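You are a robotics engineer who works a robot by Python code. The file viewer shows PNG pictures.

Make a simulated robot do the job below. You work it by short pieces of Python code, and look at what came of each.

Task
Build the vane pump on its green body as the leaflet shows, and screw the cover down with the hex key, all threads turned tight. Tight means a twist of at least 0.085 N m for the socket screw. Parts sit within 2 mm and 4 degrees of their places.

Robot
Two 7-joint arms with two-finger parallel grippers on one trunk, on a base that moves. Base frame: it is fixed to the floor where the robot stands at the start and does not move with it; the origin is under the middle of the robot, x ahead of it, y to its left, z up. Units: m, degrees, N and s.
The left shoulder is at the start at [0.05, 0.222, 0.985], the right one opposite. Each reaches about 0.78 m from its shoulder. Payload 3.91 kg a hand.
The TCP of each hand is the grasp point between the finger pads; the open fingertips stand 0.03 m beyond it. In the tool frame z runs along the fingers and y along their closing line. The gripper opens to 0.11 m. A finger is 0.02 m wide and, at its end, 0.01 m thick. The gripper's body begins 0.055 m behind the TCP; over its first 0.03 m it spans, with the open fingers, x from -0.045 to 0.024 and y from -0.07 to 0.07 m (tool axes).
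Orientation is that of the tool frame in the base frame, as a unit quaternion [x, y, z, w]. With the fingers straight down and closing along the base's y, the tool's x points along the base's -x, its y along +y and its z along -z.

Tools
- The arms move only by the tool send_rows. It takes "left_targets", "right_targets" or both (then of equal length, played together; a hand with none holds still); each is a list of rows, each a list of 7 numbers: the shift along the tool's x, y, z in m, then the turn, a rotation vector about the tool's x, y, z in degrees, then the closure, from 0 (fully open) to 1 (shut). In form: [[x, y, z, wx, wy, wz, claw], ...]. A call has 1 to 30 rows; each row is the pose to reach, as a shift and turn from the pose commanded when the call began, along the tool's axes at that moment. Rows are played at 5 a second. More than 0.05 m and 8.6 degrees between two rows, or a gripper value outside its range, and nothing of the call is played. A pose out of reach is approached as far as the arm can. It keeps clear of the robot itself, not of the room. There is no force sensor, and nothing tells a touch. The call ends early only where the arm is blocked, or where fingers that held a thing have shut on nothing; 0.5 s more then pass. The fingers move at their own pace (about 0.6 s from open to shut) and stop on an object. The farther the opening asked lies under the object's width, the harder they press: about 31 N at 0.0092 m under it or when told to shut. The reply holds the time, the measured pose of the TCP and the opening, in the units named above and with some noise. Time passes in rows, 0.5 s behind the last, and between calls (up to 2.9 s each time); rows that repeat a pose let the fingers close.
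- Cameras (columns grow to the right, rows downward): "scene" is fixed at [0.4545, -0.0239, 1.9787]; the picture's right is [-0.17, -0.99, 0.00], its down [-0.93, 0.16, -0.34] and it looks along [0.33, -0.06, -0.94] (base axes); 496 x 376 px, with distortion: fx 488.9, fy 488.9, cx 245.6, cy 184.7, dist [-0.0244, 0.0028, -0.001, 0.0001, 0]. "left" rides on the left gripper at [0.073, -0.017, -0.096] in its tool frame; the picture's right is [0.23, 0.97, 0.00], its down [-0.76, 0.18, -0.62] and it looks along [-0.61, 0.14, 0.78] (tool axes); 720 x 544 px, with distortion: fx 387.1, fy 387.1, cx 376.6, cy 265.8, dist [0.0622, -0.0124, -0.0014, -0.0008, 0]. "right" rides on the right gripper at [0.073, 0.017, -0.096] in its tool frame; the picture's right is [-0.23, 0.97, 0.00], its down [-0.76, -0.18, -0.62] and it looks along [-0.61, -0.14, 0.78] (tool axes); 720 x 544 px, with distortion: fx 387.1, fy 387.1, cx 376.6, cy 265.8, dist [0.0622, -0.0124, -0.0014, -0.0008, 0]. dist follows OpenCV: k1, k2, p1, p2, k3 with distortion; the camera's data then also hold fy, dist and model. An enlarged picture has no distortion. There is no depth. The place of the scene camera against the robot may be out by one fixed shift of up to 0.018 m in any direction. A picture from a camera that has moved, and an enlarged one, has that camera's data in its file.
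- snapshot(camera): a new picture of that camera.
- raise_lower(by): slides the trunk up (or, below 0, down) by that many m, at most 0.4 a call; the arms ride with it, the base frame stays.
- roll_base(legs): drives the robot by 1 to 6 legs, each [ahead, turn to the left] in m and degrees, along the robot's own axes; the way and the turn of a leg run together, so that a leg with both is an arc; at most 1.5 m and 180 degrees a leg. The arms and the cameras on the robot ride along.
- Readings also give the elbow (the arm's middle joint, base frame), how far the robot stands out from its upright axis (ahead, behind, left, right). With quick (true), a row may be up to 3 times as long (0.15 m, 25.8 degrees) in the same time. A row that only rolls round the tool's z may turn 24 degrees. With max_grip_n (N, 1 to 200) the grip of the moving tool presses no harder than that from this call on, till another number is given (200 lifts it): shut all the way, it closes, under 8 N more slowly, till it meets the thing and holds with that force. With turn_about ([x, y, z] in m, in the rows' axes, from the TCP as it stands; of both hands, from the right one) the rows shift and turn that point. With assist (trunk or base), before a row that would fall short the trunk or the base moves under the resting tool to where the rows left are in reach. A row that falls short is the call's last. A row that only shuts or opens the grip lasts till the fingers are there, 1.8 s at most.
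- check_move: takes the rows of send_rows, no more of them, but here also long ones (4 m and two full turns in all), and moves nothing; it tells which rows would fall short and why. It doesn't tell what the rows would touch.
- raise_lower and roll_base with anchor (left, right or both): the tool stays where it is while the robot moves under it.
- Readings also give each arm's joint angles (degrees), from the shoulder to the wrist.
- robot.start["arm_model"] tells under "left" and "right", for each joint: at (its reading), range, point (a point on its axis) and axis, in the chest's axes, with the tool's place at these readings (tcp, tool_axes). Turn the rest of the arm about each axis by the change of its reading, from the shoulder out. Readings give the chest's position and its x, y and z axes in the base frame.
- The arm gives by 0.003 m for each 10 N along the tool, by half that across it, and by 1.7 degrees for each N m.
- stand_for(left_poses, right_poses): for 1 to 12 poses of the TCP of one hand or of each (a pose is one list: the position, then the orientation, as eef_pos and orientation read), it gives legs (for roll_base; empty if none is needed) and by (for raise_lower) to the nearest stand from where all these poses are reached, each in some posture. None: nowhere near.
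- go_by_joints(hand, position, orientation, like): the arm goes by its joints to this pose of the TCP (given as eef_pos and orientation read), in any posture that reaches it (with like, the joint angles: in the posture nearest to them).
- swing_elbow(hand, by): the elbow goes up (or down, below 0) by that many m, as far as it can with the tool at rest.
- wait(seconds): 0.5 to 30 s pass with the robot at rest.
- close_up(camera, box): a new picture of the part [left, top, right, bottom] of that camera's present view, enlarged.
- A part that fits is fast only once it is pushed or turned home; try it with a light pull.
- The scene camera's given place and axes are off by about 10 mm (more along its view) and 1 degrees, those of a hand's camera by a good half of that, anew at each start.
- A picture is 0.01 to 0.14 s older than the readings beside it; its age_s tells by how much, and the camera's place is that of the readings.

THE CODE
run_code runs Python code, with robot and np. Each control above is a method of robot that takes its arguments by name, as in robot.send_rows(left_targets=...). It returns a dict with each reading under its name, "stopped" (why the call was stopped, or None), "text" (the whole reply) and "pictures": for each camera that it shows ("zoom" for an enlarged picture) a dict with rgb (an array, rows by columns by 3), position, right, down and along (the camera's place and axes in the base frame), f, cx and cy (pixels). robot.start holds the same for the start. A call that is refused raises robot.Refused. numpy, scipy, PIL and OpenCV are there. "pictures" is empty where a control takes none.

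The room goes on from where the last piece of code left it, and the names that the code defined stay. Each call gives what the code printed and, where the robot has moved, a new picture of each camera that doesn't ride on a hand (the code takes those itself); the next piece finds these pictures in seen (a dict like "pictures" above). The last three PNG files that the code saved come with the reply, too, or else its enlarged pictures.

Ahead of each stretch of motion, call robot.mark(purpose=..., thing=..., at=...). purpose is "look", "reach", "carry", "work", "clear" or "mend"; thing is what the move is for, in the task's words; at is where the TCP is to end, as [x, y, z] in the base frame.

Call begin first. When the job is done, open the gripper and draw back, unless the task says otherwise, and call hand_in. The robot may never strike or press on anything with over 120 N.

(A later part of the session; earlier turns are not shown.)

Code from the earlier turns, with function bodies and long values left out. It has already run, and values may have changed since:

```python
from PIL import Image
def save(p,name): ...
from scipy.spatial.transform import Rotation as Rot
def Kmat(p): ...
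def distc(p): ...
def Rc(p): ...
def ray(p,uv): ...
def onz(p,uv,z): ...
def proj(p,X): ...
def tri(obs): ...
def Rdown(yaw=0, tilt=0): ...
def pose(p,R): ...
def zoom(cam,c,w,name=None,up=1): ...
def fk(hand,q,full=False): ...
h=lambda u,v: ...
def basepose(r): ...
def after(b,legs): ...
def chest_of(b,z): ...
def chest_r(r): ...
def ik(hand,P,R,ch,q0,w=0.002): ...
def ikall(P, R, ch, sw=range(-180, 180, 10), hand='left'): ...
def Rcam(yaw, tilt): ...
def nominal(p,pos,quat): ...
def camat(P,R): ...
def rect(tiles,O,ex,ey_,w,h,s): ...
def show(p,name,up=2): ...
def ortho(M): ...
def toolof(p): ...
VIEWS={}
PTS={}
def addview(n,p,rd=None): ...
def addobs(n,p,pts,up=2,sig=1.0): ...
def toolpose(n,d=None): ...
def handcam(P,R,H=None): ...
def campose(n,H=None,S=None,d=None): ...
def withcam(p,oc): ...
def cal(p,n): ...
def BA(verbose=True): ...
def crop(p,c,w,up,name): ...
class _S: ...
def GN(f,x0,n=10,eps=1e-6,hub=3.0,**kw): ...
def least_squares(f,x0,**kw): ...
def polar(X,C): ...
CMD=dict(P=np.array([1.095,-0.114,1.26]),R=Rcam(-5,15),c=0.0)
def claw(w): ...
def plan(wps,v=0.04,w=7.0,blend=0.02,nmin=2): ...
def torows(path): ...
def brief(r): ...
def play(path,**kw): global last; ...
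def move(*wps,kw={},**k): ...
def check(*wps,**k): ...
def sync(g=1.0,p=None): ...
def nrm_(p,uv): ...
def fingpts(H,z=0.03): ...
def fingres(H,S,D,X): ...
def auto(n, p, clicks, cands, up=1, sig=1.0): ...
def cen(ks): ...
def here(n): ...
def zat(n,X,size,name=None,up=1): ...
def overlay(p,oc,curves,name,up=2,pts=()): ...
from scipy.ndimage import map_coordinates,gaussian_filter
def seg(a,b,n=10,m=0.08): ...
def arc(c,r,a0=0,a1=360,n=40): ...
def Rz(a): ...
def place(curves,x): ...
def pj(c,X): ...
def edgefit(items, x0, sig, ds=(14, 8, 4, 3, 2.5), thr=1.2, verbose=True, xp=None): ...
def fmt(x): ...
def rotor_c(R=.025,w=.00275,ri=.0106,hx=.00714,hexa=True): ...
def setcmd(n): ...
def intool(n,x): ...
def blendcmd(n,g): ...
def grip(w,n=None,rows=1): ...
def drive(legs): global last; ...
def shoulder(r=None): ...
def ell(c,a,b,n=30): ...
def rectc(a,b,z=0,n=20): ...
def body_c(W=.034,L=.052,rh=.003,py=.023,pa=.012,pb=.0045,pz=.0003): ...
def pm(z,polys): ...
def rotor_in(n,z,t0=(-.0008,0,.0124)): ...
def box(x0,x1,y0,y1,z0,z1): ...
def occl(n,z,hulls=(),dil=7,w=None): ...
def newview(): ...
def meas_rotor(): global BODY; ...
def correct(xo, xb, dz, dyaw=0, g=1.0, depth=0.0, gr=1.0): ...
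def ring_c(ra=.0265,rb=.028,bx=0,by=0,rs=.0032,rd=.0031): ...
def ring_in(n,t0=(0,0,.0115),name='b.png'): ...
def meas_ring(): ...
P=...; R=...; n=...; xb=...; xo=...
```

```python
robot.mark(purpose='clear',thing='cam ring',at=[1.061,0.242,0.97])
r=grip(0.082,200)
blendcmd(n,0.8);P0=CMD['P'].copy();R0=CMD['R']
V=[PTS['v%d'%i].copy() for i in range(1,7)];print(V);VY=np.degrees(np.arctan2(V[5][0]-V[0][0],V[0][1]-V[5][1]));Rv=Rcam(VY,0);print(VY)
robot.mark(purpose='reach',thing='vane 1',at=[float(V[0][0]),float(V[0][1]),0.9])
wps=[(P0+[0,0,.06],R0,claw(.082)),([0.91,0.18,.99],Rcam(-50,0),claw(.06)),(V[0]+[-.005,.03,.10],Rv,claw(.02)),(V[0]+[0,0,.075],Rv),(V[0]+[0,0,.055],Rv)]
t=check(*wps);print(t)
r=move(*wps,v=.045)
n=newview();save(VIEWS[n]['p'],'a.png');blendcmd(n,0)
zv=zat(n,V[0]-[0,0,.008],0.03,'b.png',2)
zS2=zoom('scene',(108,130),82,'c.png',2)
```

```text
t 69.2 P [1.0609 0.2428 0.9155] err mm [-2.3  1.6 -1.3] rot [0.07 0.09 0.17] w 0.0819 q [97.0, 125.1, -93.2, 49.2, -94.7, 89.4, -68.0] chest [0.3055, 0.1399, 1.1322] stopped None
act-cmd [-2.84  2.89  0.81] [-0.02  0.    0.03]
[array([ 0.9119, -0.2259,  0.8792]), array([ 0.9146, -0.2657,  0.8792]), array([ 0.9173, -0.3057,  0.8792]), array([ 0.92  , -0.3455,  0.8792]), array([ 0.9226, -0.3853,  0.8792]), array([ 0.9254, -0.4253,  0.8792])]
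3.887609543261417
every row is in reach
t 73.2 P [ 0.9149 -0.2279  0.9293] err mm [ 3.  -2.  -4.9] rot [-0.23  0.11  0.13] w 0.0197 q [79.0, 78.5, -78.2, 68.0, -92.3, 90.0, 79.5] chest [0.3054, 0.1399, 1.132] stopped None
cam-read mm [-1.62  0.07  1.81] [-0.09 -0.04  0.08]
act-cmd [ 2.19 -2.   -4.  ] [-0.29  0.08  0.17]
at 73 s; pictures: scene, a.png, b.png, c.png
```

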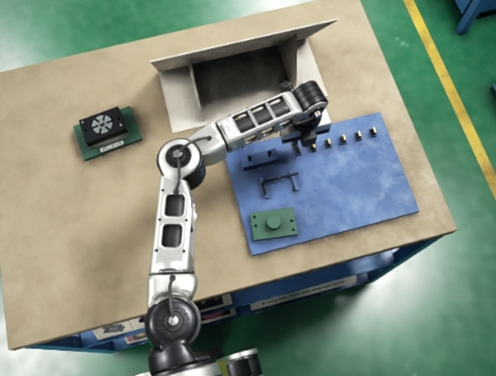

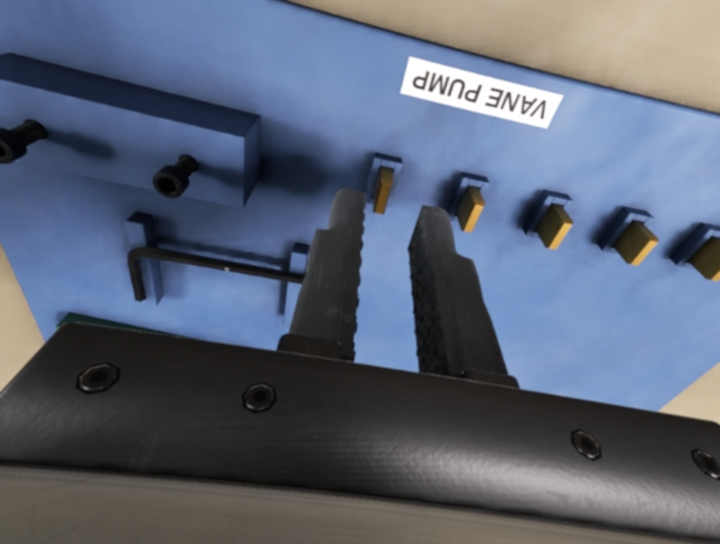

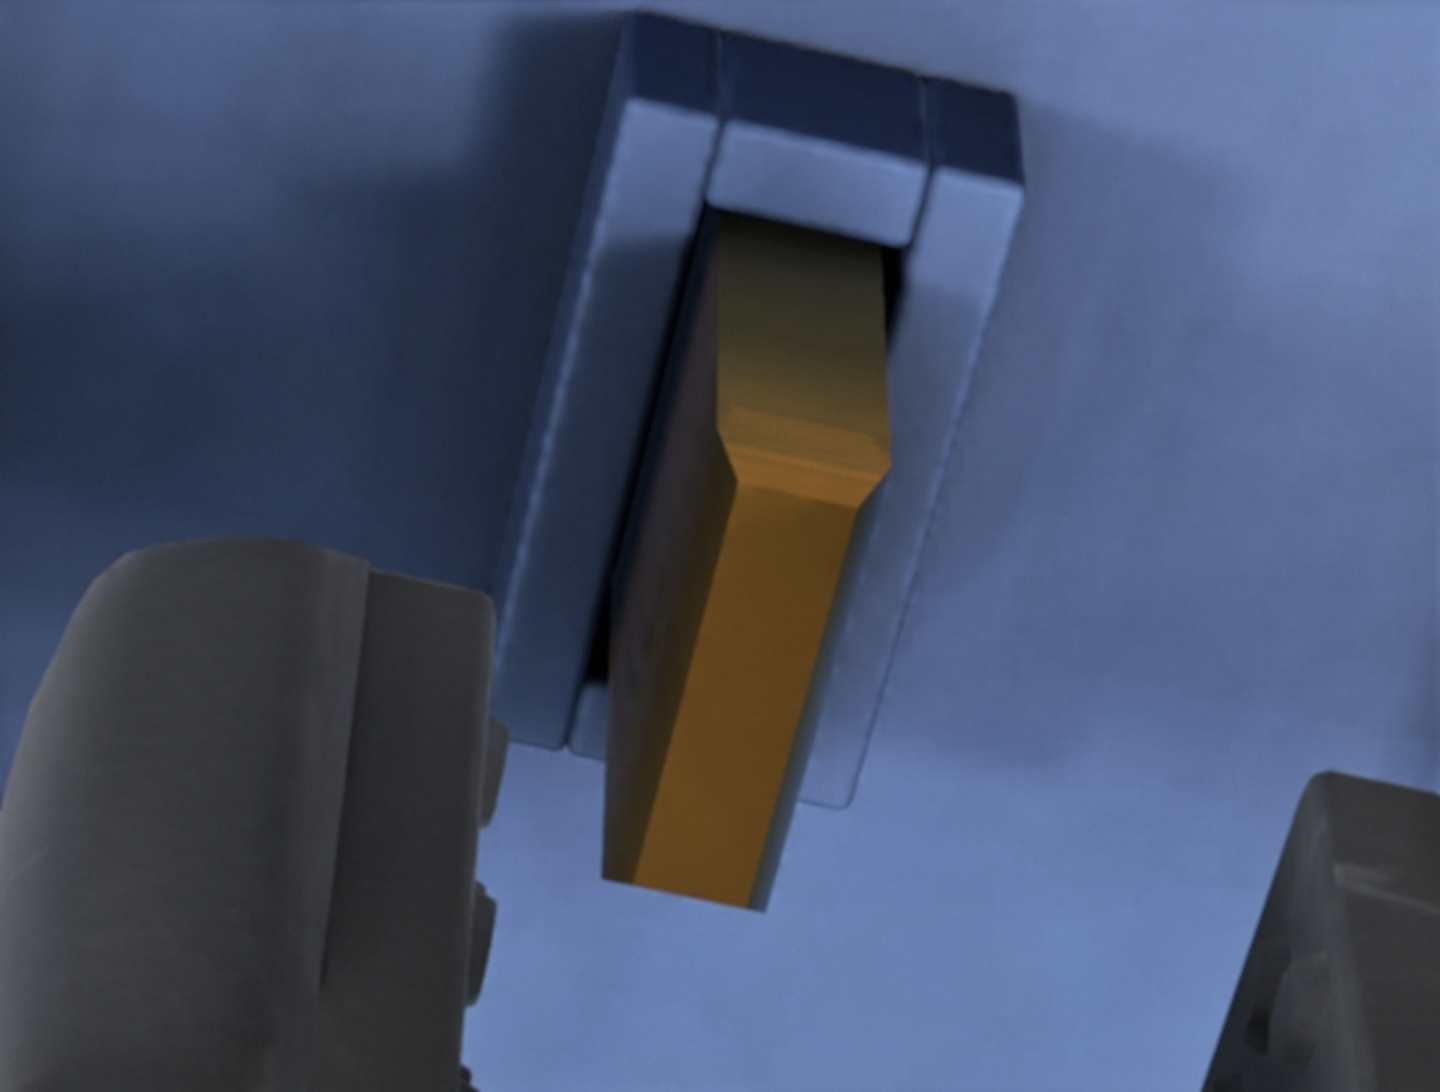

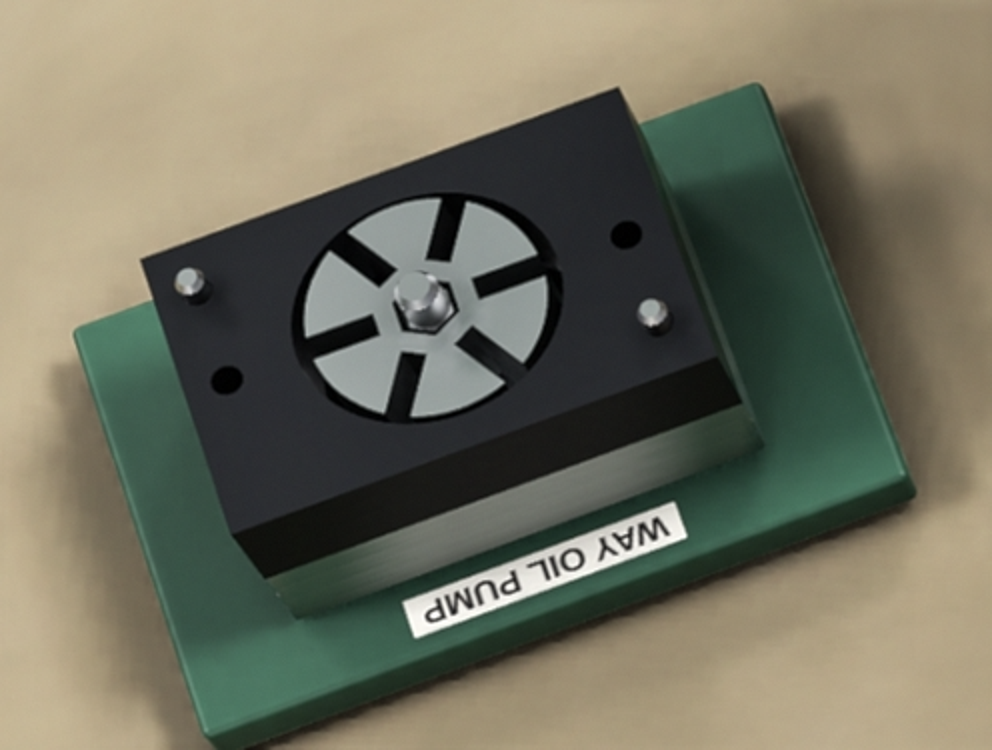

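```python
def vane_c(a1=.0066,b1=.0017,a2=.0074,b2=.0025,hc=.002,side=1,L=.012):
    C=rectc(a1,b1,0,10)+[seg([a2,b2,-hc],[a2,b2,-L]),seg([a2,-b2,-hc],[a2,-b2,-L]),seg([-a2,side*b2,-hc],[-a2,side*b2,-L]),seg([a1,-b1,0],[a2,-b2,-hc],3,.25),seg([a1,b1,0],[a2,b2,-hc],3,.25)]
    return C
def holder_c(A=.011,B=.006,hh=.016,H=.0215,ox=0,oy=0):
    o=np.array([ox,oy,0]);return [c+o for c in [seg([A,B,-hh],[A,-B,-hh]),seg([A,B,-H],[A,-B,-H]),seg([A,B,-hh],[-A,B,-hh]),seg([A,-B,-hh],[A*.6,-B,-hh],4),seg([A,-B,-hh],[A,-B,-H],4,.2)]]
zvs=[zv]+[zat(n,V[i]-[0,0,.008],0.03) for i in (1,2,3)]
zl=zat(n,cen(['m1','m3']),0.05);zs1=zat(n,PTS['sc2']-[0,0,.008],.03);zkk=zat(n,PTS['five']+[-.008,.01,0],.09);nV1=n
def vmod(i): return lambda x:place([c+[0,-.04*i,0] for c in vane_c(*x[6:11])+holder_c(*x[11:15])],x)
x0=np.r_[onz(cal(zv,n),h(745,697),.8795),np.radians(VY),0,0,.0066,.0017,.0074,.0025,.002,.011,.006,.016,.0215]
xv=edgefit([(cal(z,n),vmod(i),occl(n,z)) for i,z in enumerate(zvs)],x0,[.002,.002,.002,.02,.002,.002]+[.002]*9,ds=(14,10,6,4,3,2))
ims=[overlay(z,campose(n),[vmod(i)(xv)],None,1) for i,z in enumerate(zvs)]
Image.fromarray(np.vstack([np.hstack([a[:540] for a in ims[:2]]),np.hstack([a[:540] for a in ims[2:]])])).save('a.png');show(zs1,'b.png');show(zkk,'c.png')
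```

```text
fit n 451 / 456 med px 0.16 | 912.10 -226.60 881.06 3.88 -0.12 0.04 6.71 1.74 7.50 2.53 1.44 10.93 6.11 14.91 21.67 | sd 0.04 0.02 0.08 0.02 0.03 0.08 0.01 0.01 0.01 0.01 0.10 0.03 0.02 0.04 0.08
at 73 s; pictures: a.png, b.png, c.png
```

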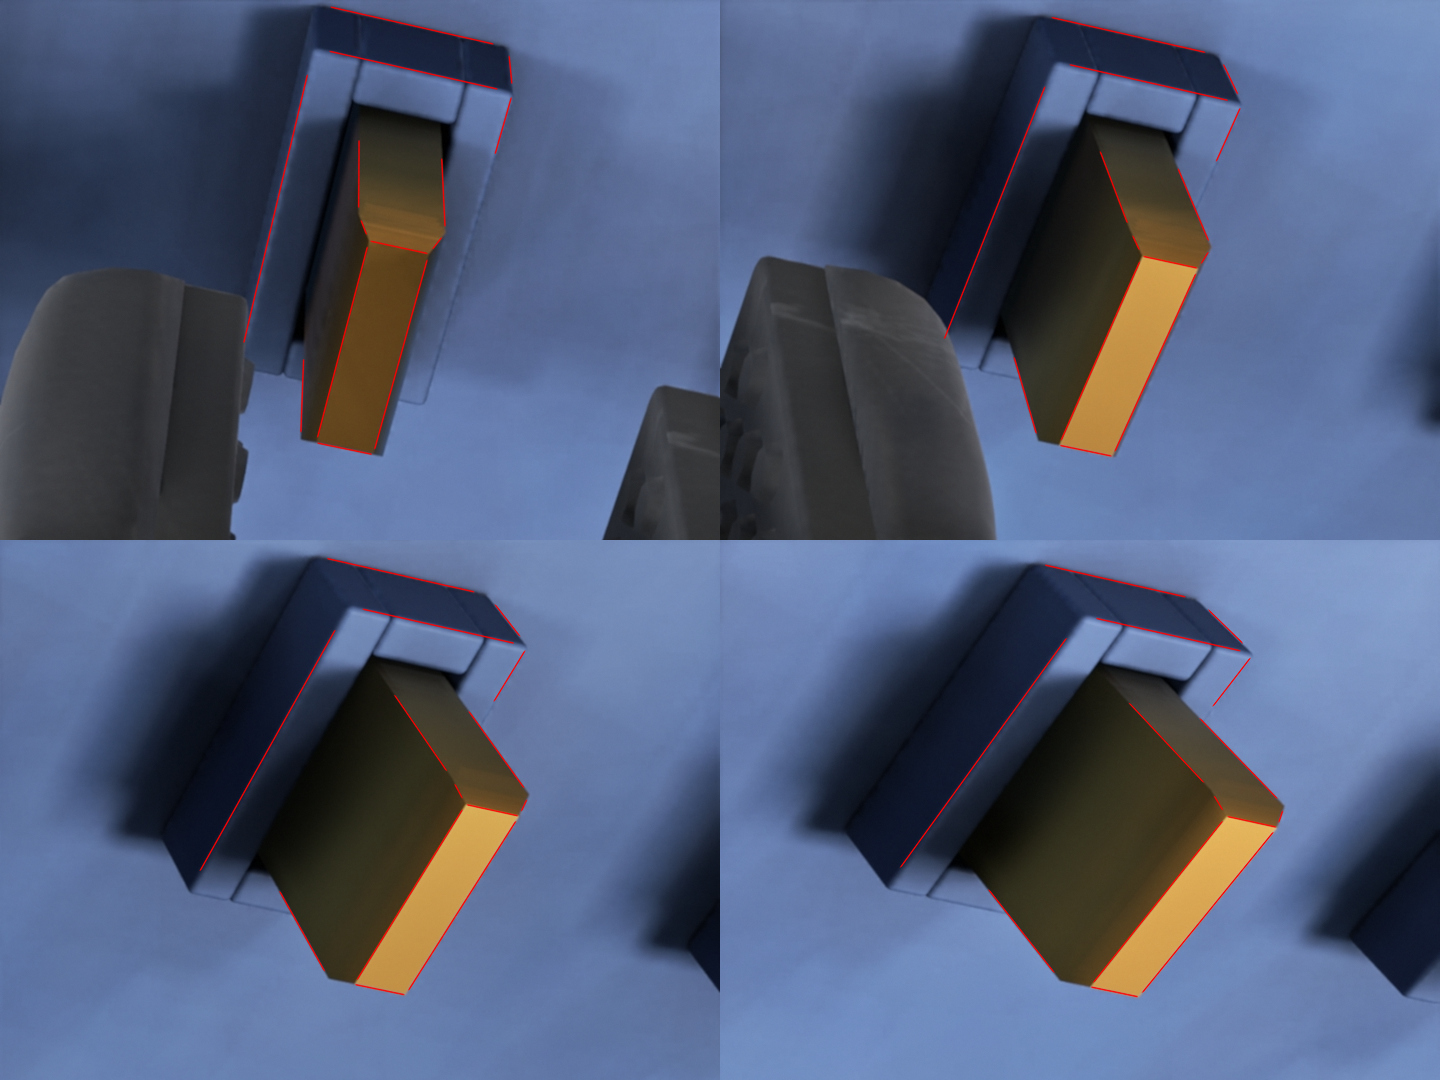

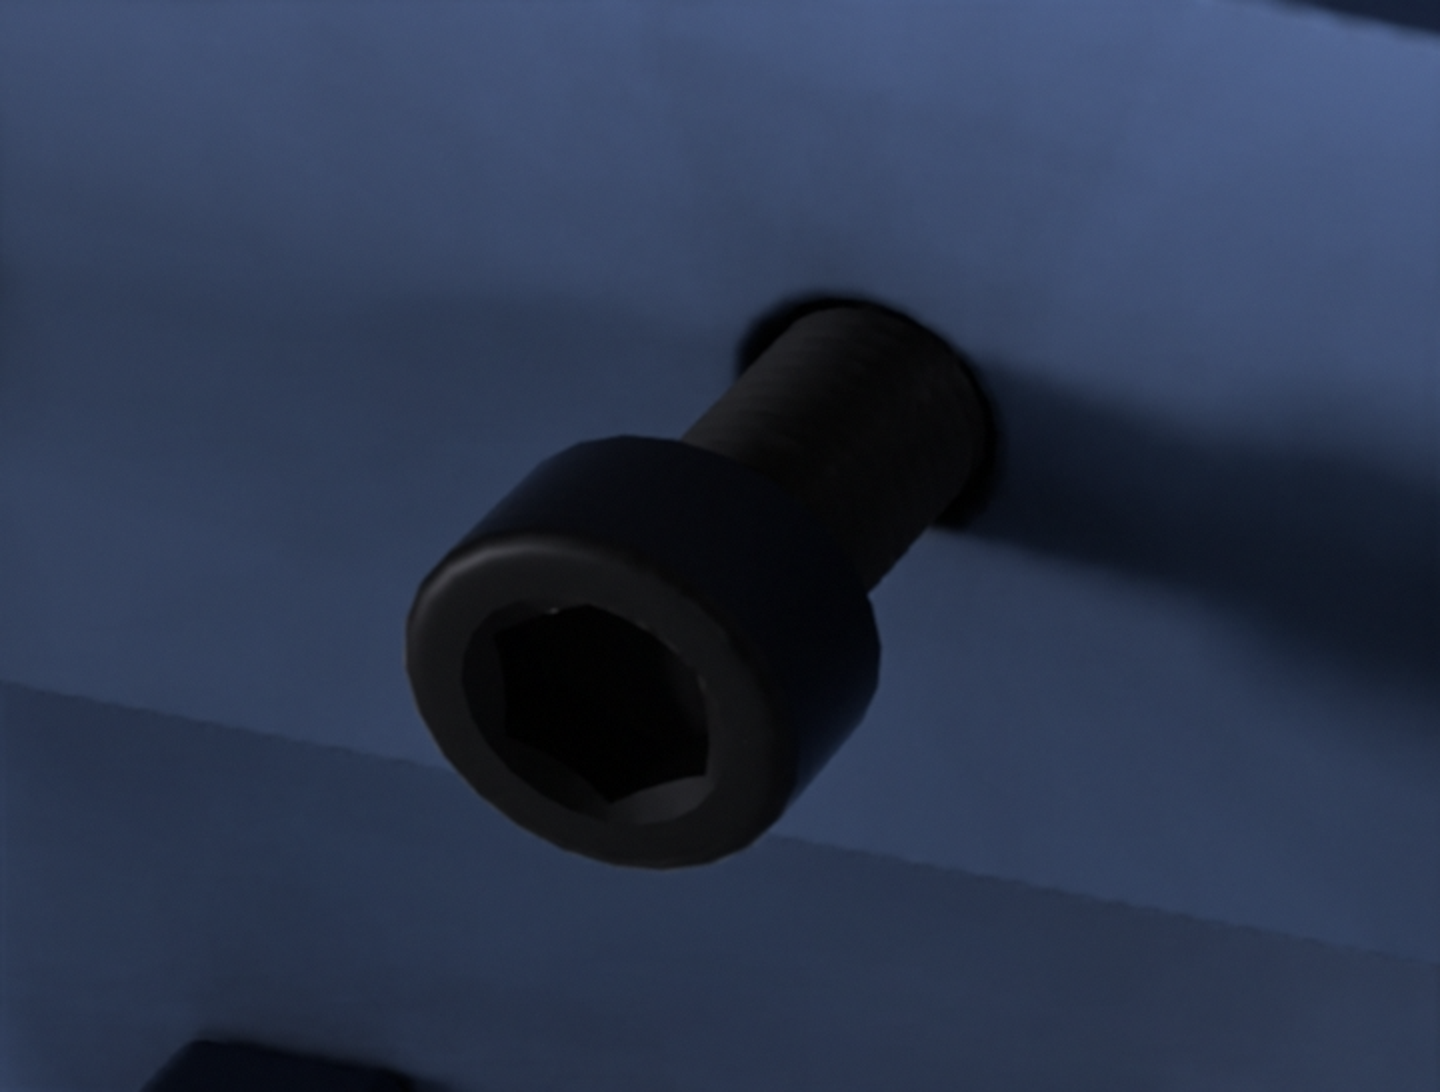

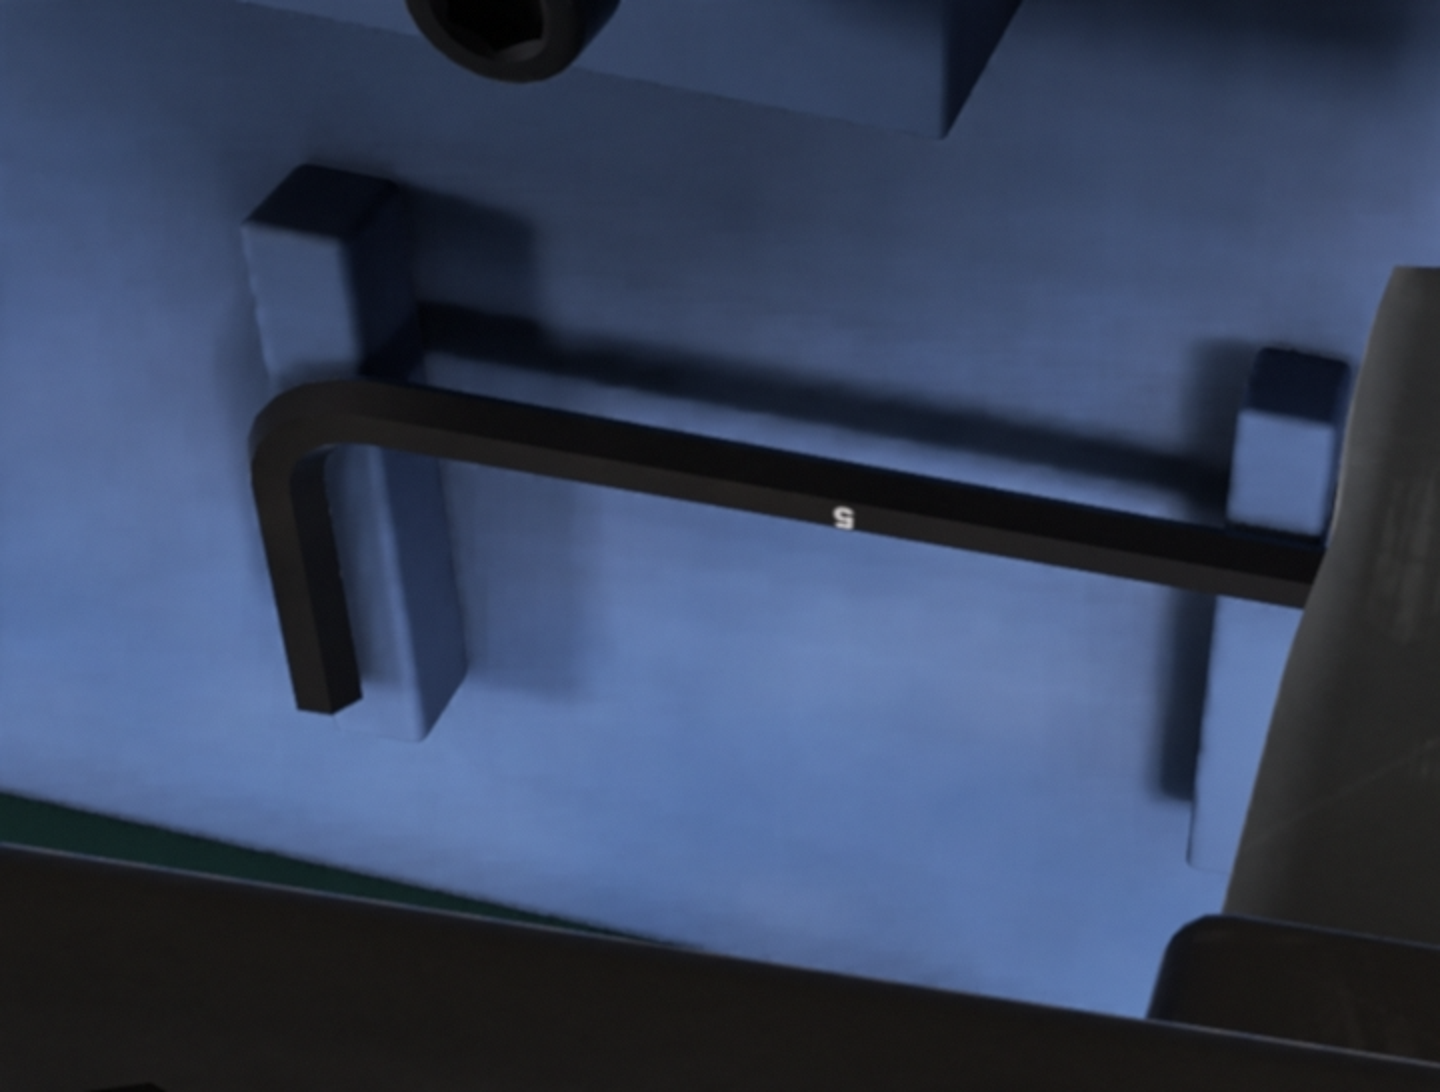

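```python
VD=xv[6:11].copy();HD=xv[11:15].copy();VROW=xv[:6].copy();VROW[4:6]=0;VH=.0217
def rowmod(j,has):
    C=holder_c(*HD)
    if not has: A,B,hh,H=HD;C=C[:3]+[seg([A,-B,-hh],[-A,-B,-hh])]
    else: C=C+vane_c(*VD)
    C=[c+[0,-.04*j,0] for c in C];return lambda x:place(C,x)
def vpos(x,i): return place([np.array([[0,-.04*i,0]])],x)[0][0]
def meas_row(n,i,first=None):
    first=i if first is None else first
    js=[j for j in range(6) if abs(j-i)<=2];items=[]
    for j in js:
        z=zat(n,vpos(VROW,j)-[0,0,.008],0.04);items.append((cal(z,n),rowmod(j,j>=first),occl(n,z)))
    # coarse search along the row first
    best=None
    for dy in (-.0012,0,.0012):
        x=edgefit(items,VROW+[0,dy,0,0,0,0],[.002,.002,.002,.003,.002,.002],ds=(16,10,6,3,2),verbose=False);s=score(items,x)
        if best is None or s>best[0]:best=(s,x)
    x=edgefit(items,best[1],[.002,.002,.002,.003,.002,.002],ds=(2,),xp=VROW)
    it=items[js.index(i)];overlay(it[0],campose(n),[it[1](x)],'b.png',1)
    xi=x.copy();xi[:3]=vpos(x,i);print('vane in tool',intool(n,xi)[0]*1000,'score',round(best[0],2));return xi
def score(items,x):
    tot=[]
    for it in items:
        im=gaussian_filter(np.sqrt(it[0]['rgb'].astype(float)+6)*16,(1,1,0));U=[pj(it[0],c) for c in it[1](x)];T=np.concatenate([np.gradient(u,axis=0) for u in U]);U=np.concatenate(U);T/=np.linalg.norm(T,axis=1,keepdims=True)+1e-12;N=np.c_[-T[:,1],T[:,0]]
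        g=np.linalg.norm(np.stack([map_coordinates(im[...,k],(U+N).T[::-1],order=1,mode='nearest')-map_coordinates(im[...,k],(U-N).T[::-1],order=1,mode='nearest') for k in range(3)],-1),axis=1)/3.46
        H,W=im.shape[:2];ok=(U[:,0]>3)&(U[:,0]<W-4)&(U[:,1]>3)&(U[:,1]<H-4)
        if len(it)>2 and it[2] is not None: ok&=it[2][U[:,1].clip(0,H-1).astype(int),U[:,0].clip(0,W-1).astype(int)]>0
        tot.append(np.minimum(g[ok],6))
    return float(np.concatenate(tot).mean())
def pick_vane(i,n):
    xi=meas_row(n,i);blendcmd(n,0.8);Rg=Rcam(np.degrees(xi[3]),0);G=xi[:3]+[0,0,.020]
    move((G+[0,0,.014],Rg),(G,Rg),v=.016,blend=.003)
    n=newview();xi=meas_row(n,i);t,Rr=intool(n,xi)
    if abs(t[1])>.0009 or abs(t[0])>.002 or abs(t[2]-.02)>.002:
        move((CMD['P']+CMD['R'].apply(t-[0,0,.02]),CMD['R']),nmin=1);n=newview();xi=meas_row(n,i);t,Rr=intool(n,xi)
    assert abs(t[1])<.0015
    r=grip(0.0,20);assert .003<r['left_gripper_width']<.0056
    return t,Rr
ASM2=np.array([1.061,.2425,.9062,np.radians(11.6),0,0])
def slotpose(k,rad,x=None):
    x=ASM2 if x is None else x;a=x[3]+np.radians(29.85+60*k);return x[:3]+rad*np.array([np.cos(a),np.sin(a),0])
def carry_vane(i,k,yaw,t):
    T=slotpose(k,.0187);Rs=Rcam(yaw,0);Pg=T-Rs.apply([t[0],0,t[2]+VH])
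    robot.mark(purpose='carry',thing='vane %d'%(i+1),at=[float(a) for a in Pg-[0,0,.011]])
    sync(0.5);P0=CMD['P'].copy()
    path=plan([(P0+[0,0,.025],CMD['R'])],v=.014)[:-1]
    sv=dict(CMD);CMD['P']=path[-1][0]
    path+=plan([(P0+[0,0,.085],CMD['R']),([0.915,0.17,1.0],Rcam(yaw*.6,0)),(Pg+[0,0,.04],Rs),(Pg+[0,0,.013],Rs)],v=.042);CMD.update(sv)
    tx=robot.check_move(left_targets=torows(path[:30]))['text'];assert tx.startswith('every'),tx
    return play(path)
tv,Rv_=pick_vane(0,n)
r=carry_vane(0,0,41.45,tv)
n=newview();save(VIEWS[n]['p'],'a.png');blendcmd(n,0)
zh=zoom('left',(388,205),100,'c.png',2)
```

```text
fit n 337 / 342 med px 0.15 | 912.13 -226.60 881.12 3.87 -0.07 0.08 | sd 0.05 0.02 0.09 0.03 0.05 0.07
vane in tool [-1.7806 -1.6402 49.0786] score 5.78
act-cmd [ 2.19 -2.   -4.  ] [-0.29  0.08  0.17]
t 74.4 P [ 0.9128 -0.2252  0.9019] err mm [0.7 1.4 0.8] rot [ 0.23 -0.11  0.14] w 0.0197 q [75.5, 78.4, -79.4, 68.2, -91.5, 85.8, 79.8] chest [0.3054, 0.14, 1.132] stopped None
cam-read mm [-1.48  0.28  0.55] [-0.04 -0.04  0.04]
fit n 316 / 342 med px 0.18 | 911.76 -225.74 880.63 3.89 -0.09 0.04 | sd 0.05 0.03 0.09 0.03 0.05 0.07
vane in tool [-0.3978  0.736  21.5355] score 5.7
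t 75.8 P [ 0.9128 -0.2252  0.9018] err mm [0.7 1.4 0.7] rot [ 0.23 -0.11  0.14] w 0.0041 q [75.5, 78.4, -79.4, 68.2, -91.5, 85.8, 79.8] chest [0.3054, 0.14, 1.132] stopped None
t 80.4 P [1.0749 0.2573 0.9638] err mm [-0.4  2.2  1.4] rot [ 0.19 -0.17  0.02] w 0.0041 q [85.5, 121.4, -85.7, 39.9, -88.9, 91.9, 46.3] chest [0.3055, 0.1399, 1.1325] stopped None
cam-read mm [-1.85 -1.65  1.01] [-0.01  0.05  0.06]
act-cmd [-1.34  1.33  1.87] [ 0.18 -0.15  0.06]
at 80 s; pictures: scene, b.png, a.png, c.png
```

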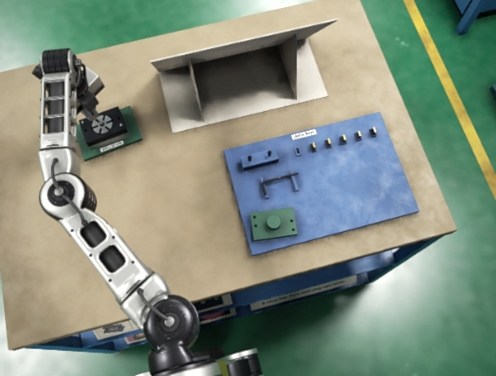

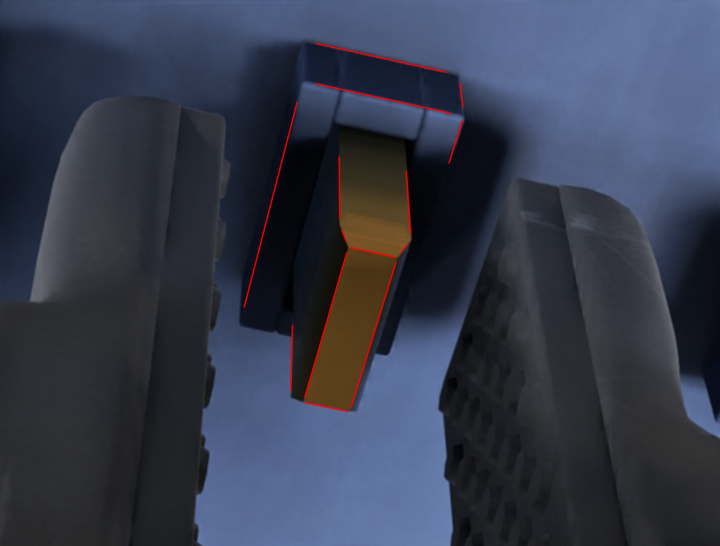

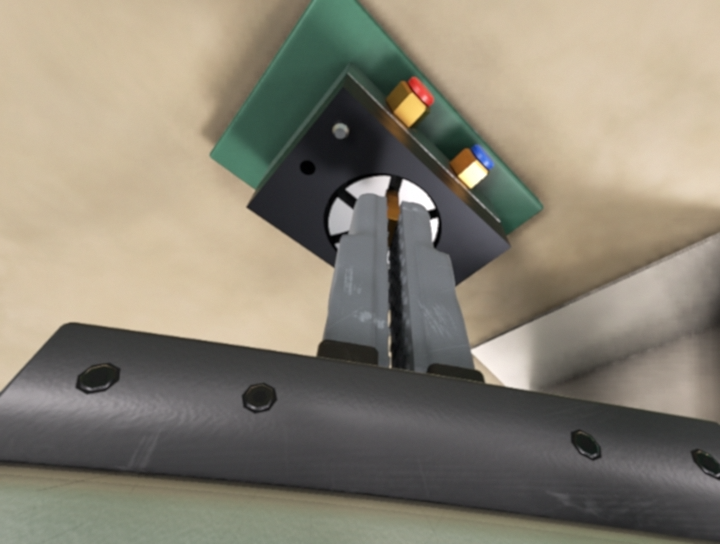

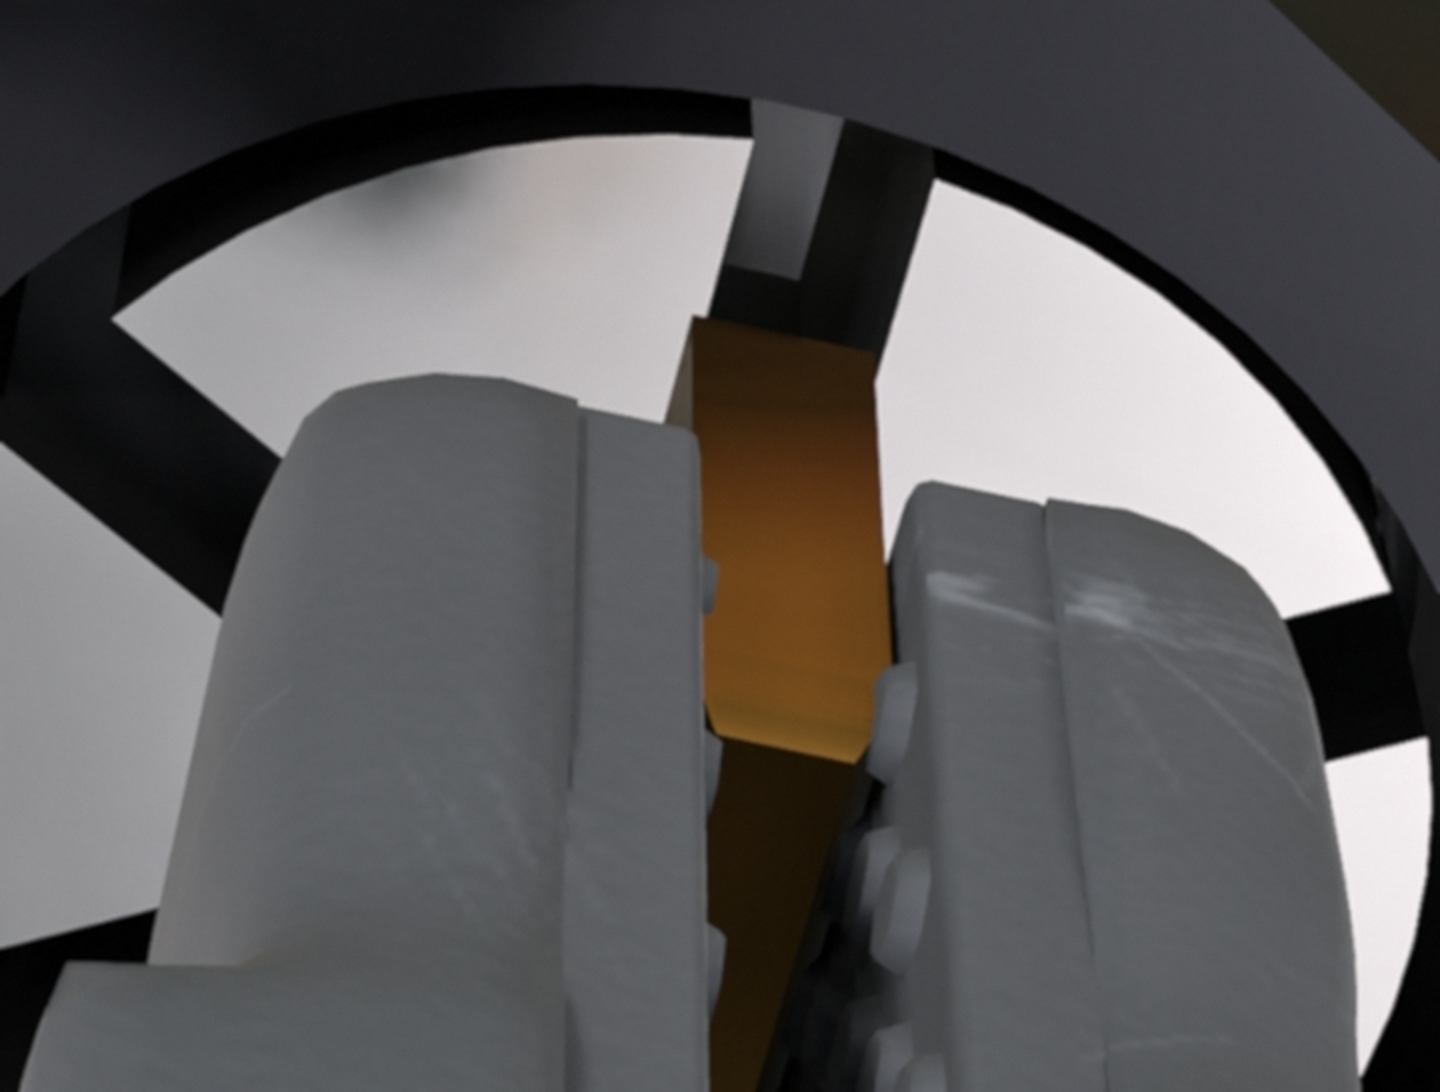

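```python
ROTN=rotor_c(.025,.0027,.0106,.00711,False);RINGC=ring_c(.02637,.02819,0,0,.0032,.0031);RING2=RINGC[:7]
def asm_mod(x):
    # x[:6] is the rotor's top in the body's sense; x[6:] the ring against it
    return place(place(ROTN,np.r_[0,0,0,np.radians(29.85),0,0])+place(RING2,np.r_[x[6:9],x[9]/.05,0,0]),x)
RREL=np.zeros(4)
def held_c(Lb):
    a1,b1,a2,b2,hc=VD
    return [seg([a2,b2,-Lb],[a2,-b2,-Lb],12,.12),seg([a1,b1,0],[a1,-b1,0],12,.12),seg([a2,-b2,-.010],[a2,-b2,-Lb],14),seg([a2,b2,-.016],[a2,b2,-Lb],8),seg([a2,b2,-Lb],[a2-.003,b2,-Lb],5,.15)]
def vane_in(n,t,Lb=.0202,sL=0,sz=.0003):
    P,R=toolpose(n);z=zoom('left',(388,205),100);Ro=R*Rot.from_euler('x',180,degrees=True);M=Ro.as_matrix();yaw=np.arctan2(M[1,0],M[0,0]);tl=(Ro*Rot.from_rotvec([0,0,-yaw])).as_rotvec()
    x0=np.r_[P+R.apply([t[0],0,t[2]]),yaw,tl[:2],Lb]
    x=edgefit([(cal(z,n),lambda x:place(held_c(x[6]),x))],x0,[.001,.0005,sz,0,.003,.003,sL],ds=(14,8,4,2.5))
    print('vane in hand',intool(n,x)[0]*1000);return x,z
def meas_asm(n,hull=(),x0=None):
    global RREL
    zs=[zat(n,ASM2[:3],0.115),zat(n,ASM2[:3],0.058)];items=[(cal(z,n),asm_mod,occl(n,z,hull)) for z in zs]
    x0=np.r_[ASM2 if x0 is None else x0,RREL]
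    x=edgefit(items[:1],x0,[.003,.003,.003,.01,.002,.002,0,0,0,0],ds=(12,8,4),verbose=False)
    x=edgefit(items,x,[.003,.003,.003,.02,.002,.002,.0003,.0003,.0001,.001],ds=(6,4,2.5,2),xp=x0)
    return x,zs[0]
xo,zh=vane_in(n,tv,.0205,.002,0)
hull=place([box(-.0075,.0075,-.0025,.0025,-VH,0)],xo)
xa,za=meas_asm(n,hull)
overlay(za,campose(n),[asm_mod(xa)],'a.png');overlay(zh,campose(n),[asm_mod(xa),place(held_c(xo[6]),xo)],'b.png')
def slot_err(xo,xa,k,rad=.0187):
    B=place([np.array([[0,0,-VH]])],xo)[0][0];T=slotpose(k,rad,xa);a=xa[3]+np.radians(29.85+60*k);e=B-T
    dy=(np.degrees(xo[3]-a)+90)%180-90;el=Rot.from_rotvec([0,0,-a]).apply(e);print('ERR radial,lateral,height mm',(el*1000).round(2),'yaw',round(dy,2),'tilt',np.degrees(xo[4:6]).round(2));return e,el,dy
slot_err(xo,xa,0)
```

```text
fit n 51 / 51 med px 0.26 | 1073.80 256.15 942.77 41.51 0.14 -0.19 20.26 | sd 0.04 0.05 0.00 0.00 0.17 0.17 0.14
vane in hand [-0.4352  0.1375 21.5353]
fit n 283 / 812 med px 0.34 | 1061.31 241.63 906.77 11.66 0.05 -0.02 -0.63 -0.45 -0.01 0.01 | sd 0.06 0.07 0.15 0.13 0.10 0.09 0.06 0.05 0.09 0.13
ERR radial,lateral,height mm [ 0.36  2.59 14.3 ] yaw 0.01 tilt [ 0.14 -0.19]
at 80 s; pictures: a.png, b.png
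```

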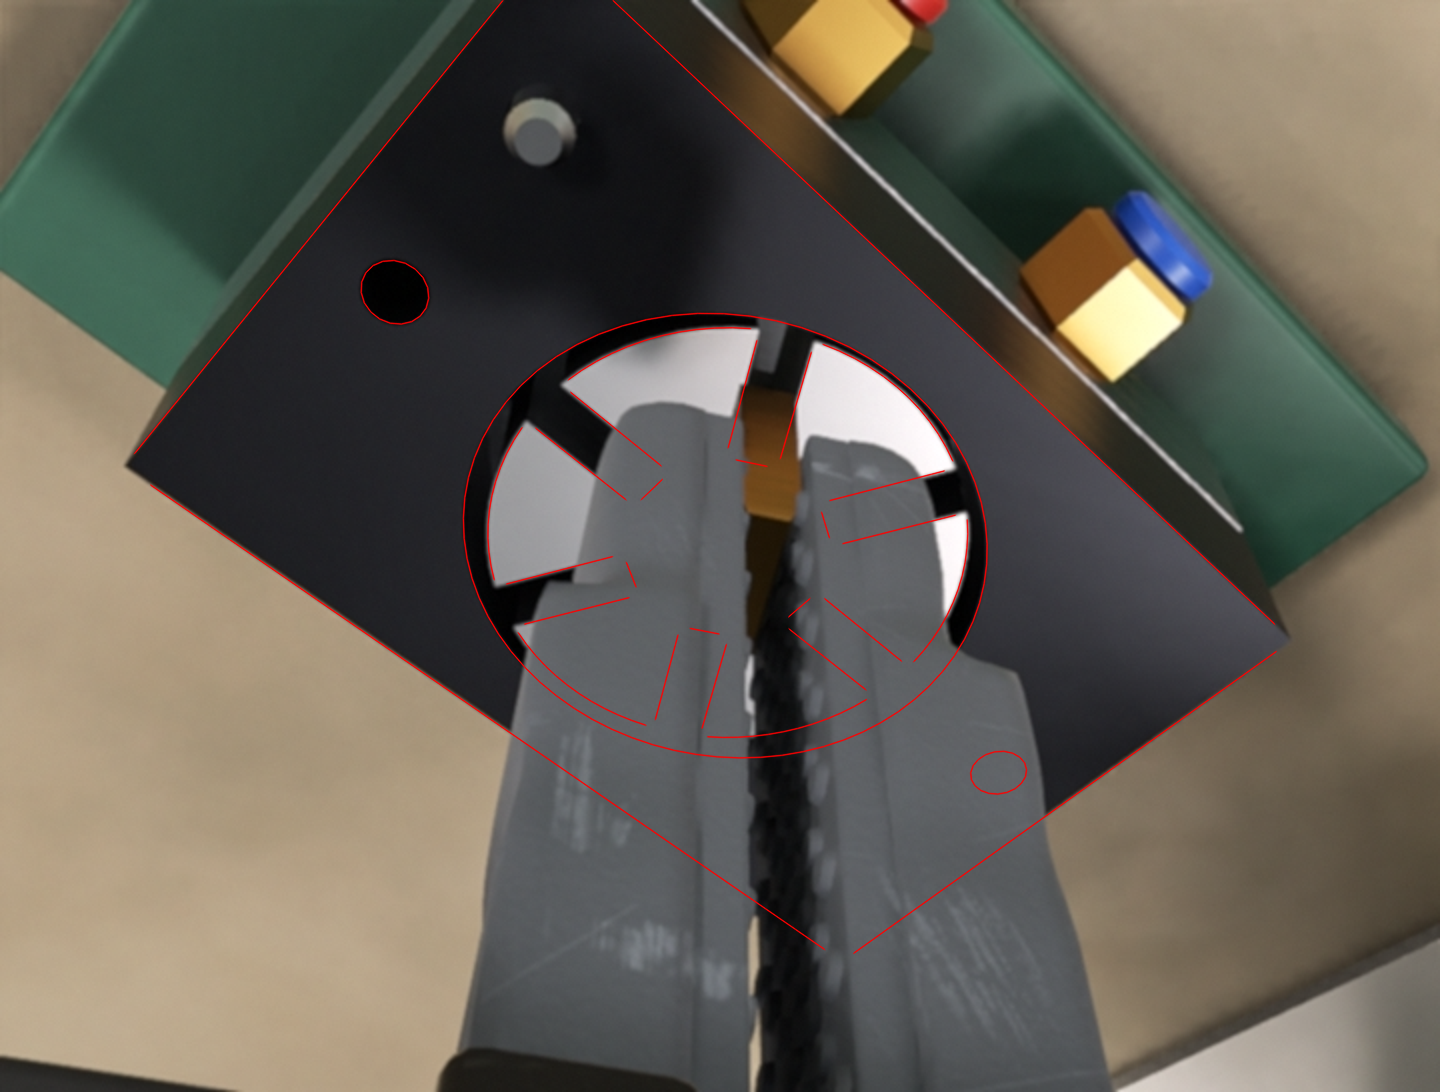

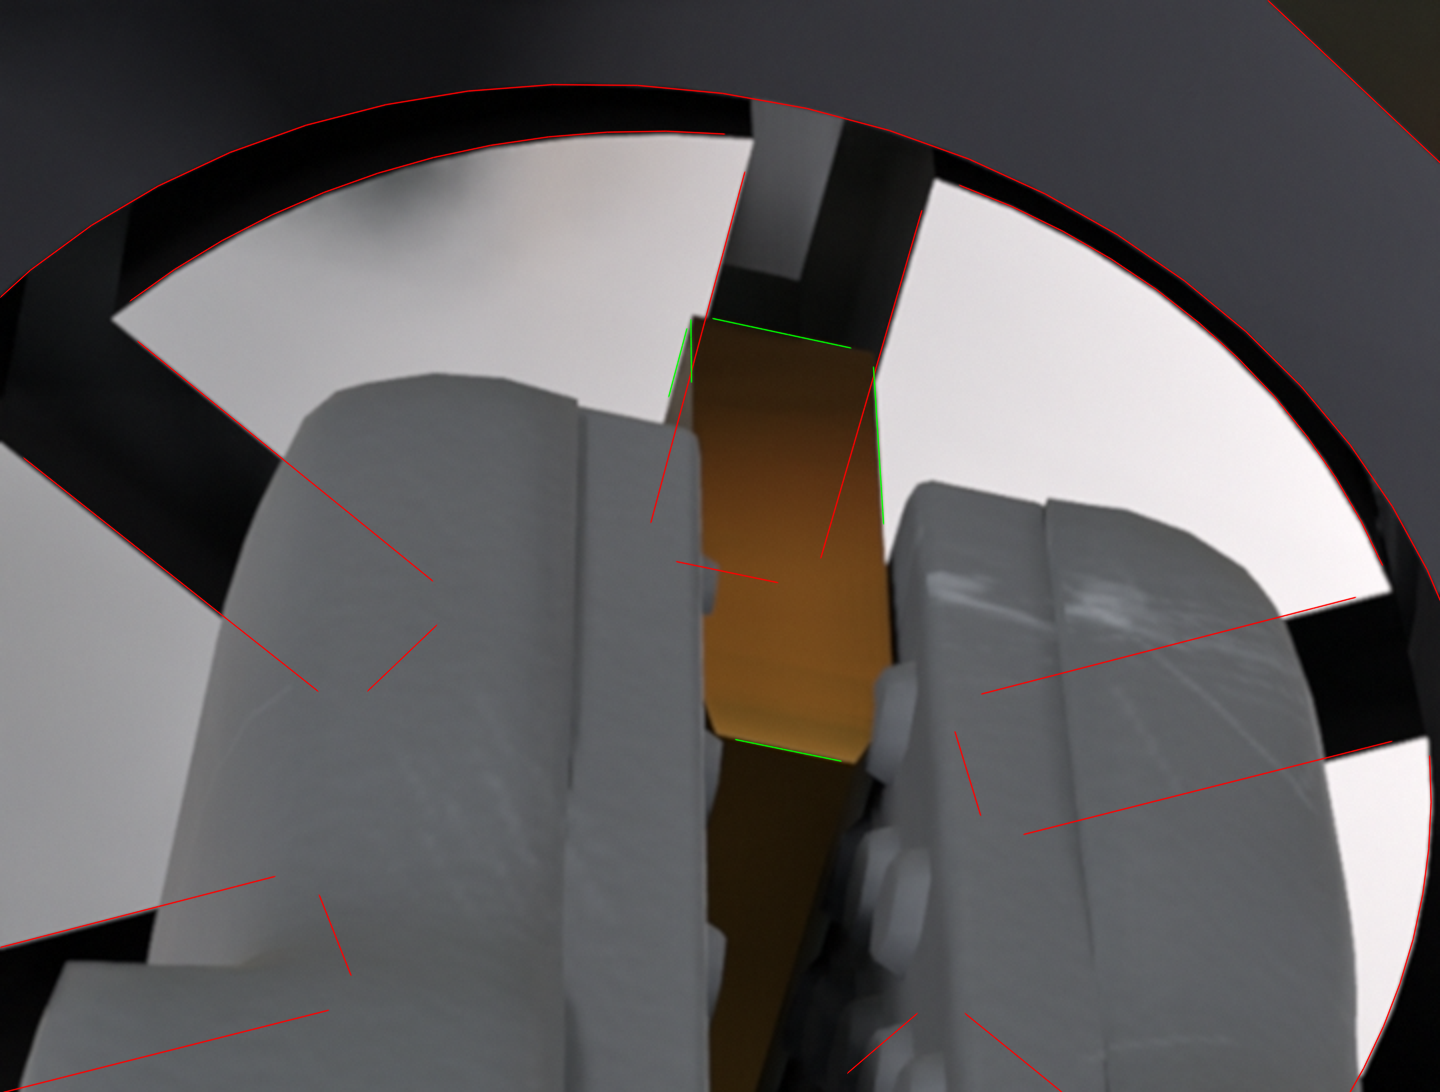

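```python
RREL=xa[6:].copy()*[.85,.85,0,0]
def slot_rad(xa,k):
    a=np.radians(29.85+60*k);u=np.array([np.cos(a),np.sin(a)]);v=np.array([-u[1],u[0]]);rr=np.linspace(.024,.030,601);out=[]
    for s in (-.0025,.0025):
        X=rr[:,None]*u+s*v-xa[6:8];out.append(rr[np.argmax((X[:,0]/.02637)**2+(X[:,1]/.02819)**2>1)])
    return min((min(out)+.0106)/2,.0189),min(out)-.0106
def meas_vane(n,k,t):
    xo,zh=vane_in(n,t,.02025);xa,za=meas_asm(n,place([box(-.0075,.0075,-.0025,.0025,-VH,0)],xo));rad,room=slot_rad(xa,k);print('room',round(room*1000,2))
    Image.fromarray(np.hstack([overlay(z,campose(n),[asm_mod(xa),place(held_c(xo[6]),xo)],None,1)[:540] for z in (za,zh)])).save('a.png')
    return slot_err(xo,xa,k,rad)+(xo,xa)
def align_vane(n,k,t):
    e,el,dy,xo,xa=meas_vane(n,k,t);assert np.abs(el[:2]).max()<.006
    P=CMD['P']-e+[0,0,.003];R=Rz(-dy if abs(dy)>.5 else 0)*CMD['R']
    move((P+[0,0,min(.006,max(.0005,(e[2]-.003)/2))],R),(P,R),v=.009,blend=.001)
    for hgt in (.0015,.0007,.0005,None):
        n=newview();e,el,dy,xo,xa=meas_vane(n,k,t)
        if (abs(el[0])<.0007 and abs(el[1])<.0006) or hgt is None:break
        move((CMD['P']-e+[0,0,min(hgt,max(e[2],.0005))],CMD['R']),nmin=1)
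    return n,e,el
def insert_vane(e,k,t):
    dep=t[2]+VH-.03-.0015;P=CMD['P']-e*[.7,.7,1]
    move((P,CMD['R']),(P-[0,0,dep],CMD['R']),v=.005,blend=.0005)
    n=newview();e,el,dy,xo,xa=meas_vane(n,k,t);return n,el,dep
n,e,el=align_vane(n,0,tv)
if np.abs(el[:2]).max()<.0007: n,el,dep=insert_vane(e,0,tv);print(dep)
```

```text
fit n 51 / 51 med px 0.31 | 1073.78 256.13 942.73 41.51 0.15 -0.19 20.25 | sd 0.09 0.13 0.26 0.00 0.14 0.13 0.00
vane in hand [-0.4565  0.1432 21.5736]
fit n 283 / 812 med px 0.36 | 1061.32 241.65 906.80 11.66 0.05 -0.03 -0.66 -0.47 -0.04 -0.01 | sd 0.06 0.07 0.15 0.13 0.10 0.09 0.06 0.05 0.09 0.13
room 15.15
ERR radial,lateral,height mm [ 0.85  2.58 14.23] yaw -0.0 tilt [ 0.15 -0.19]
t 81.4 P [1.0763 0.2532 0.9526] err mm [-0.1  0.6  1.4] rot [ 0.15 -0.07  0.02] w 0.0041 q [87.1, 120.7, -87.9, 39.5, -88.8, 90.7, 46.5] chest [0.3054, 0.14, 1.1325] stopped None
cam-read mm [-2.78 -1.64  1.47] [-0.01 -0.17 -0.05]
fit n 51 / 51 med px 0.27 | 1074.71 252.02 931.73 41.44 0.09 -0.22 20.25 | sd 0.09 0.13 0.26 0.00 0.14 0.13 0.00
vane in hand [-0.4691  0.1376 21.6   ]
fit n 265 / 812 med px 0.35 | 1060.65 241.36 906.47 11.58 0.03 -0.02 -0.55 -0.46 -0.03 -0.04 | sd 0.08 0.07 0.17 0.16 0.10 0.09 0.07 0.05 0.10 0.16
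room 15.25
ERR radial,lateral,height mm [-0.54 -1.34  3.56] yaw 0.01 tilt [ 0.09 -0.22]
t 82.0 P [1.0755 0.2545 0.9499] err mm [-0.4  0.5  0.8] rot [ 0.19 -0.17  0.02] w 0.0041 q [87.4, 120.6, -88.4, 39.0, -88.8, 90.5, 46.1] chest [0.3055, 0.14, 1.1325] stopped None
cam-read mm [-1.22 -0.26  1.41] [-0.11  0.04 -0.02]
fit n 51 / 51 med px 0.26 | 1074.70 254.01 929.02 41.46 0.10 -0.23 20.25 | sd 0.09 0.13 0.26 0.00 0.14 0.13 0.00
vane in hand [-0.4551  0.134  21.5791]
fit n 222 / 812 med px 0.26 | 1060.09 241.71 906.09 11.50 0.01 -0.01 -0.50 -0.47 -0.01 0.07 | sd 0.10 0.08 0.17 0.20 0.10 0.09 0.08 0.05 0.10 0.19
room 15.3
ERR radial,lateral,height mm [ 0.94 -0.44  1.23] yaw 0.11 tilt [ 0.1  -0.23]
t 82.7 P [1.0743 0.2539 0.9496] err mm [-0.6  0.2  1. ] rot [ 0.19 -0.17  0.02] w 0.0041 q [87.5, 121.0, -88.6, 40.0, -88.7, 90.3, 46.6] chest [0.3054, 0.1399, 1.1325] stopped None
cam-read mm [0.1  0.41 0.67] [-0.07 -0.1  -0.02]
fit n 51 / 51 med px 0.22 | 1074.18 253.76 928.35 41.46 0.12 -0.29 20.25 | sd 0.09 0.13 0.26 0.00 0.14 0.13 0.00
vane in hand [-0.4574  0.1308 21.58  ]
fit n 230 / 812 med px 0.31 | 1060.63 242.38 906.25 11.57 0.02 -0.03 -0.53 -0.47 -0.02 0.03 | sd 0.09 0.07 0.17 0.19 0.10 0.09 0.08 0.05 0.10 0.18
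room 15.27
ERR radial,lateral,height mm [-0.42 -0.47  0.4 ] yaw 0.05 tilt [ 0.12 -0.29]
t 84.1 P [1.0752 0.253  0.9386] err mm [ 0.3 -1.2  2.1] rot [ 0.19 -0.17  0.02] w 0.0041 q [91.1, 121.2, -90.1, 40.2, -91.1, 90.0, 46.7] chest [0.3052, 0.1399, 1.1319] stopped None
cam-read mm [-2.27  0.15 -0.02] [-0.12 -0.01 -0.05]
fit n 14 / 51 med px 0.11 | 1074.15 252.49 917.11 41.44 0.11 -0.19 20.25 | sd 0.12 0.17 0.29 0.00 0.17 0.17 0.00
vane in hand [-0.3987  0.4806 21.4756]
fit n 178 / 812 med px 0.19 | 1060.56 240.71 906.98 11.76 0.01 -0.00 -0.11 -0.32 -0.04 -0.19 | sd 0.13 0.11 0.17 0.31 0.10 0.09 0.12 0.08 0.10 0.28
room 15.72
ERR radial,lateral,height mm [ -0.39  -0.23 -11.56] yaw -0.16 tilt [ 0.11 -0.19]
0.011735513566169005
at 84 s; pictures: scene, a.png
```

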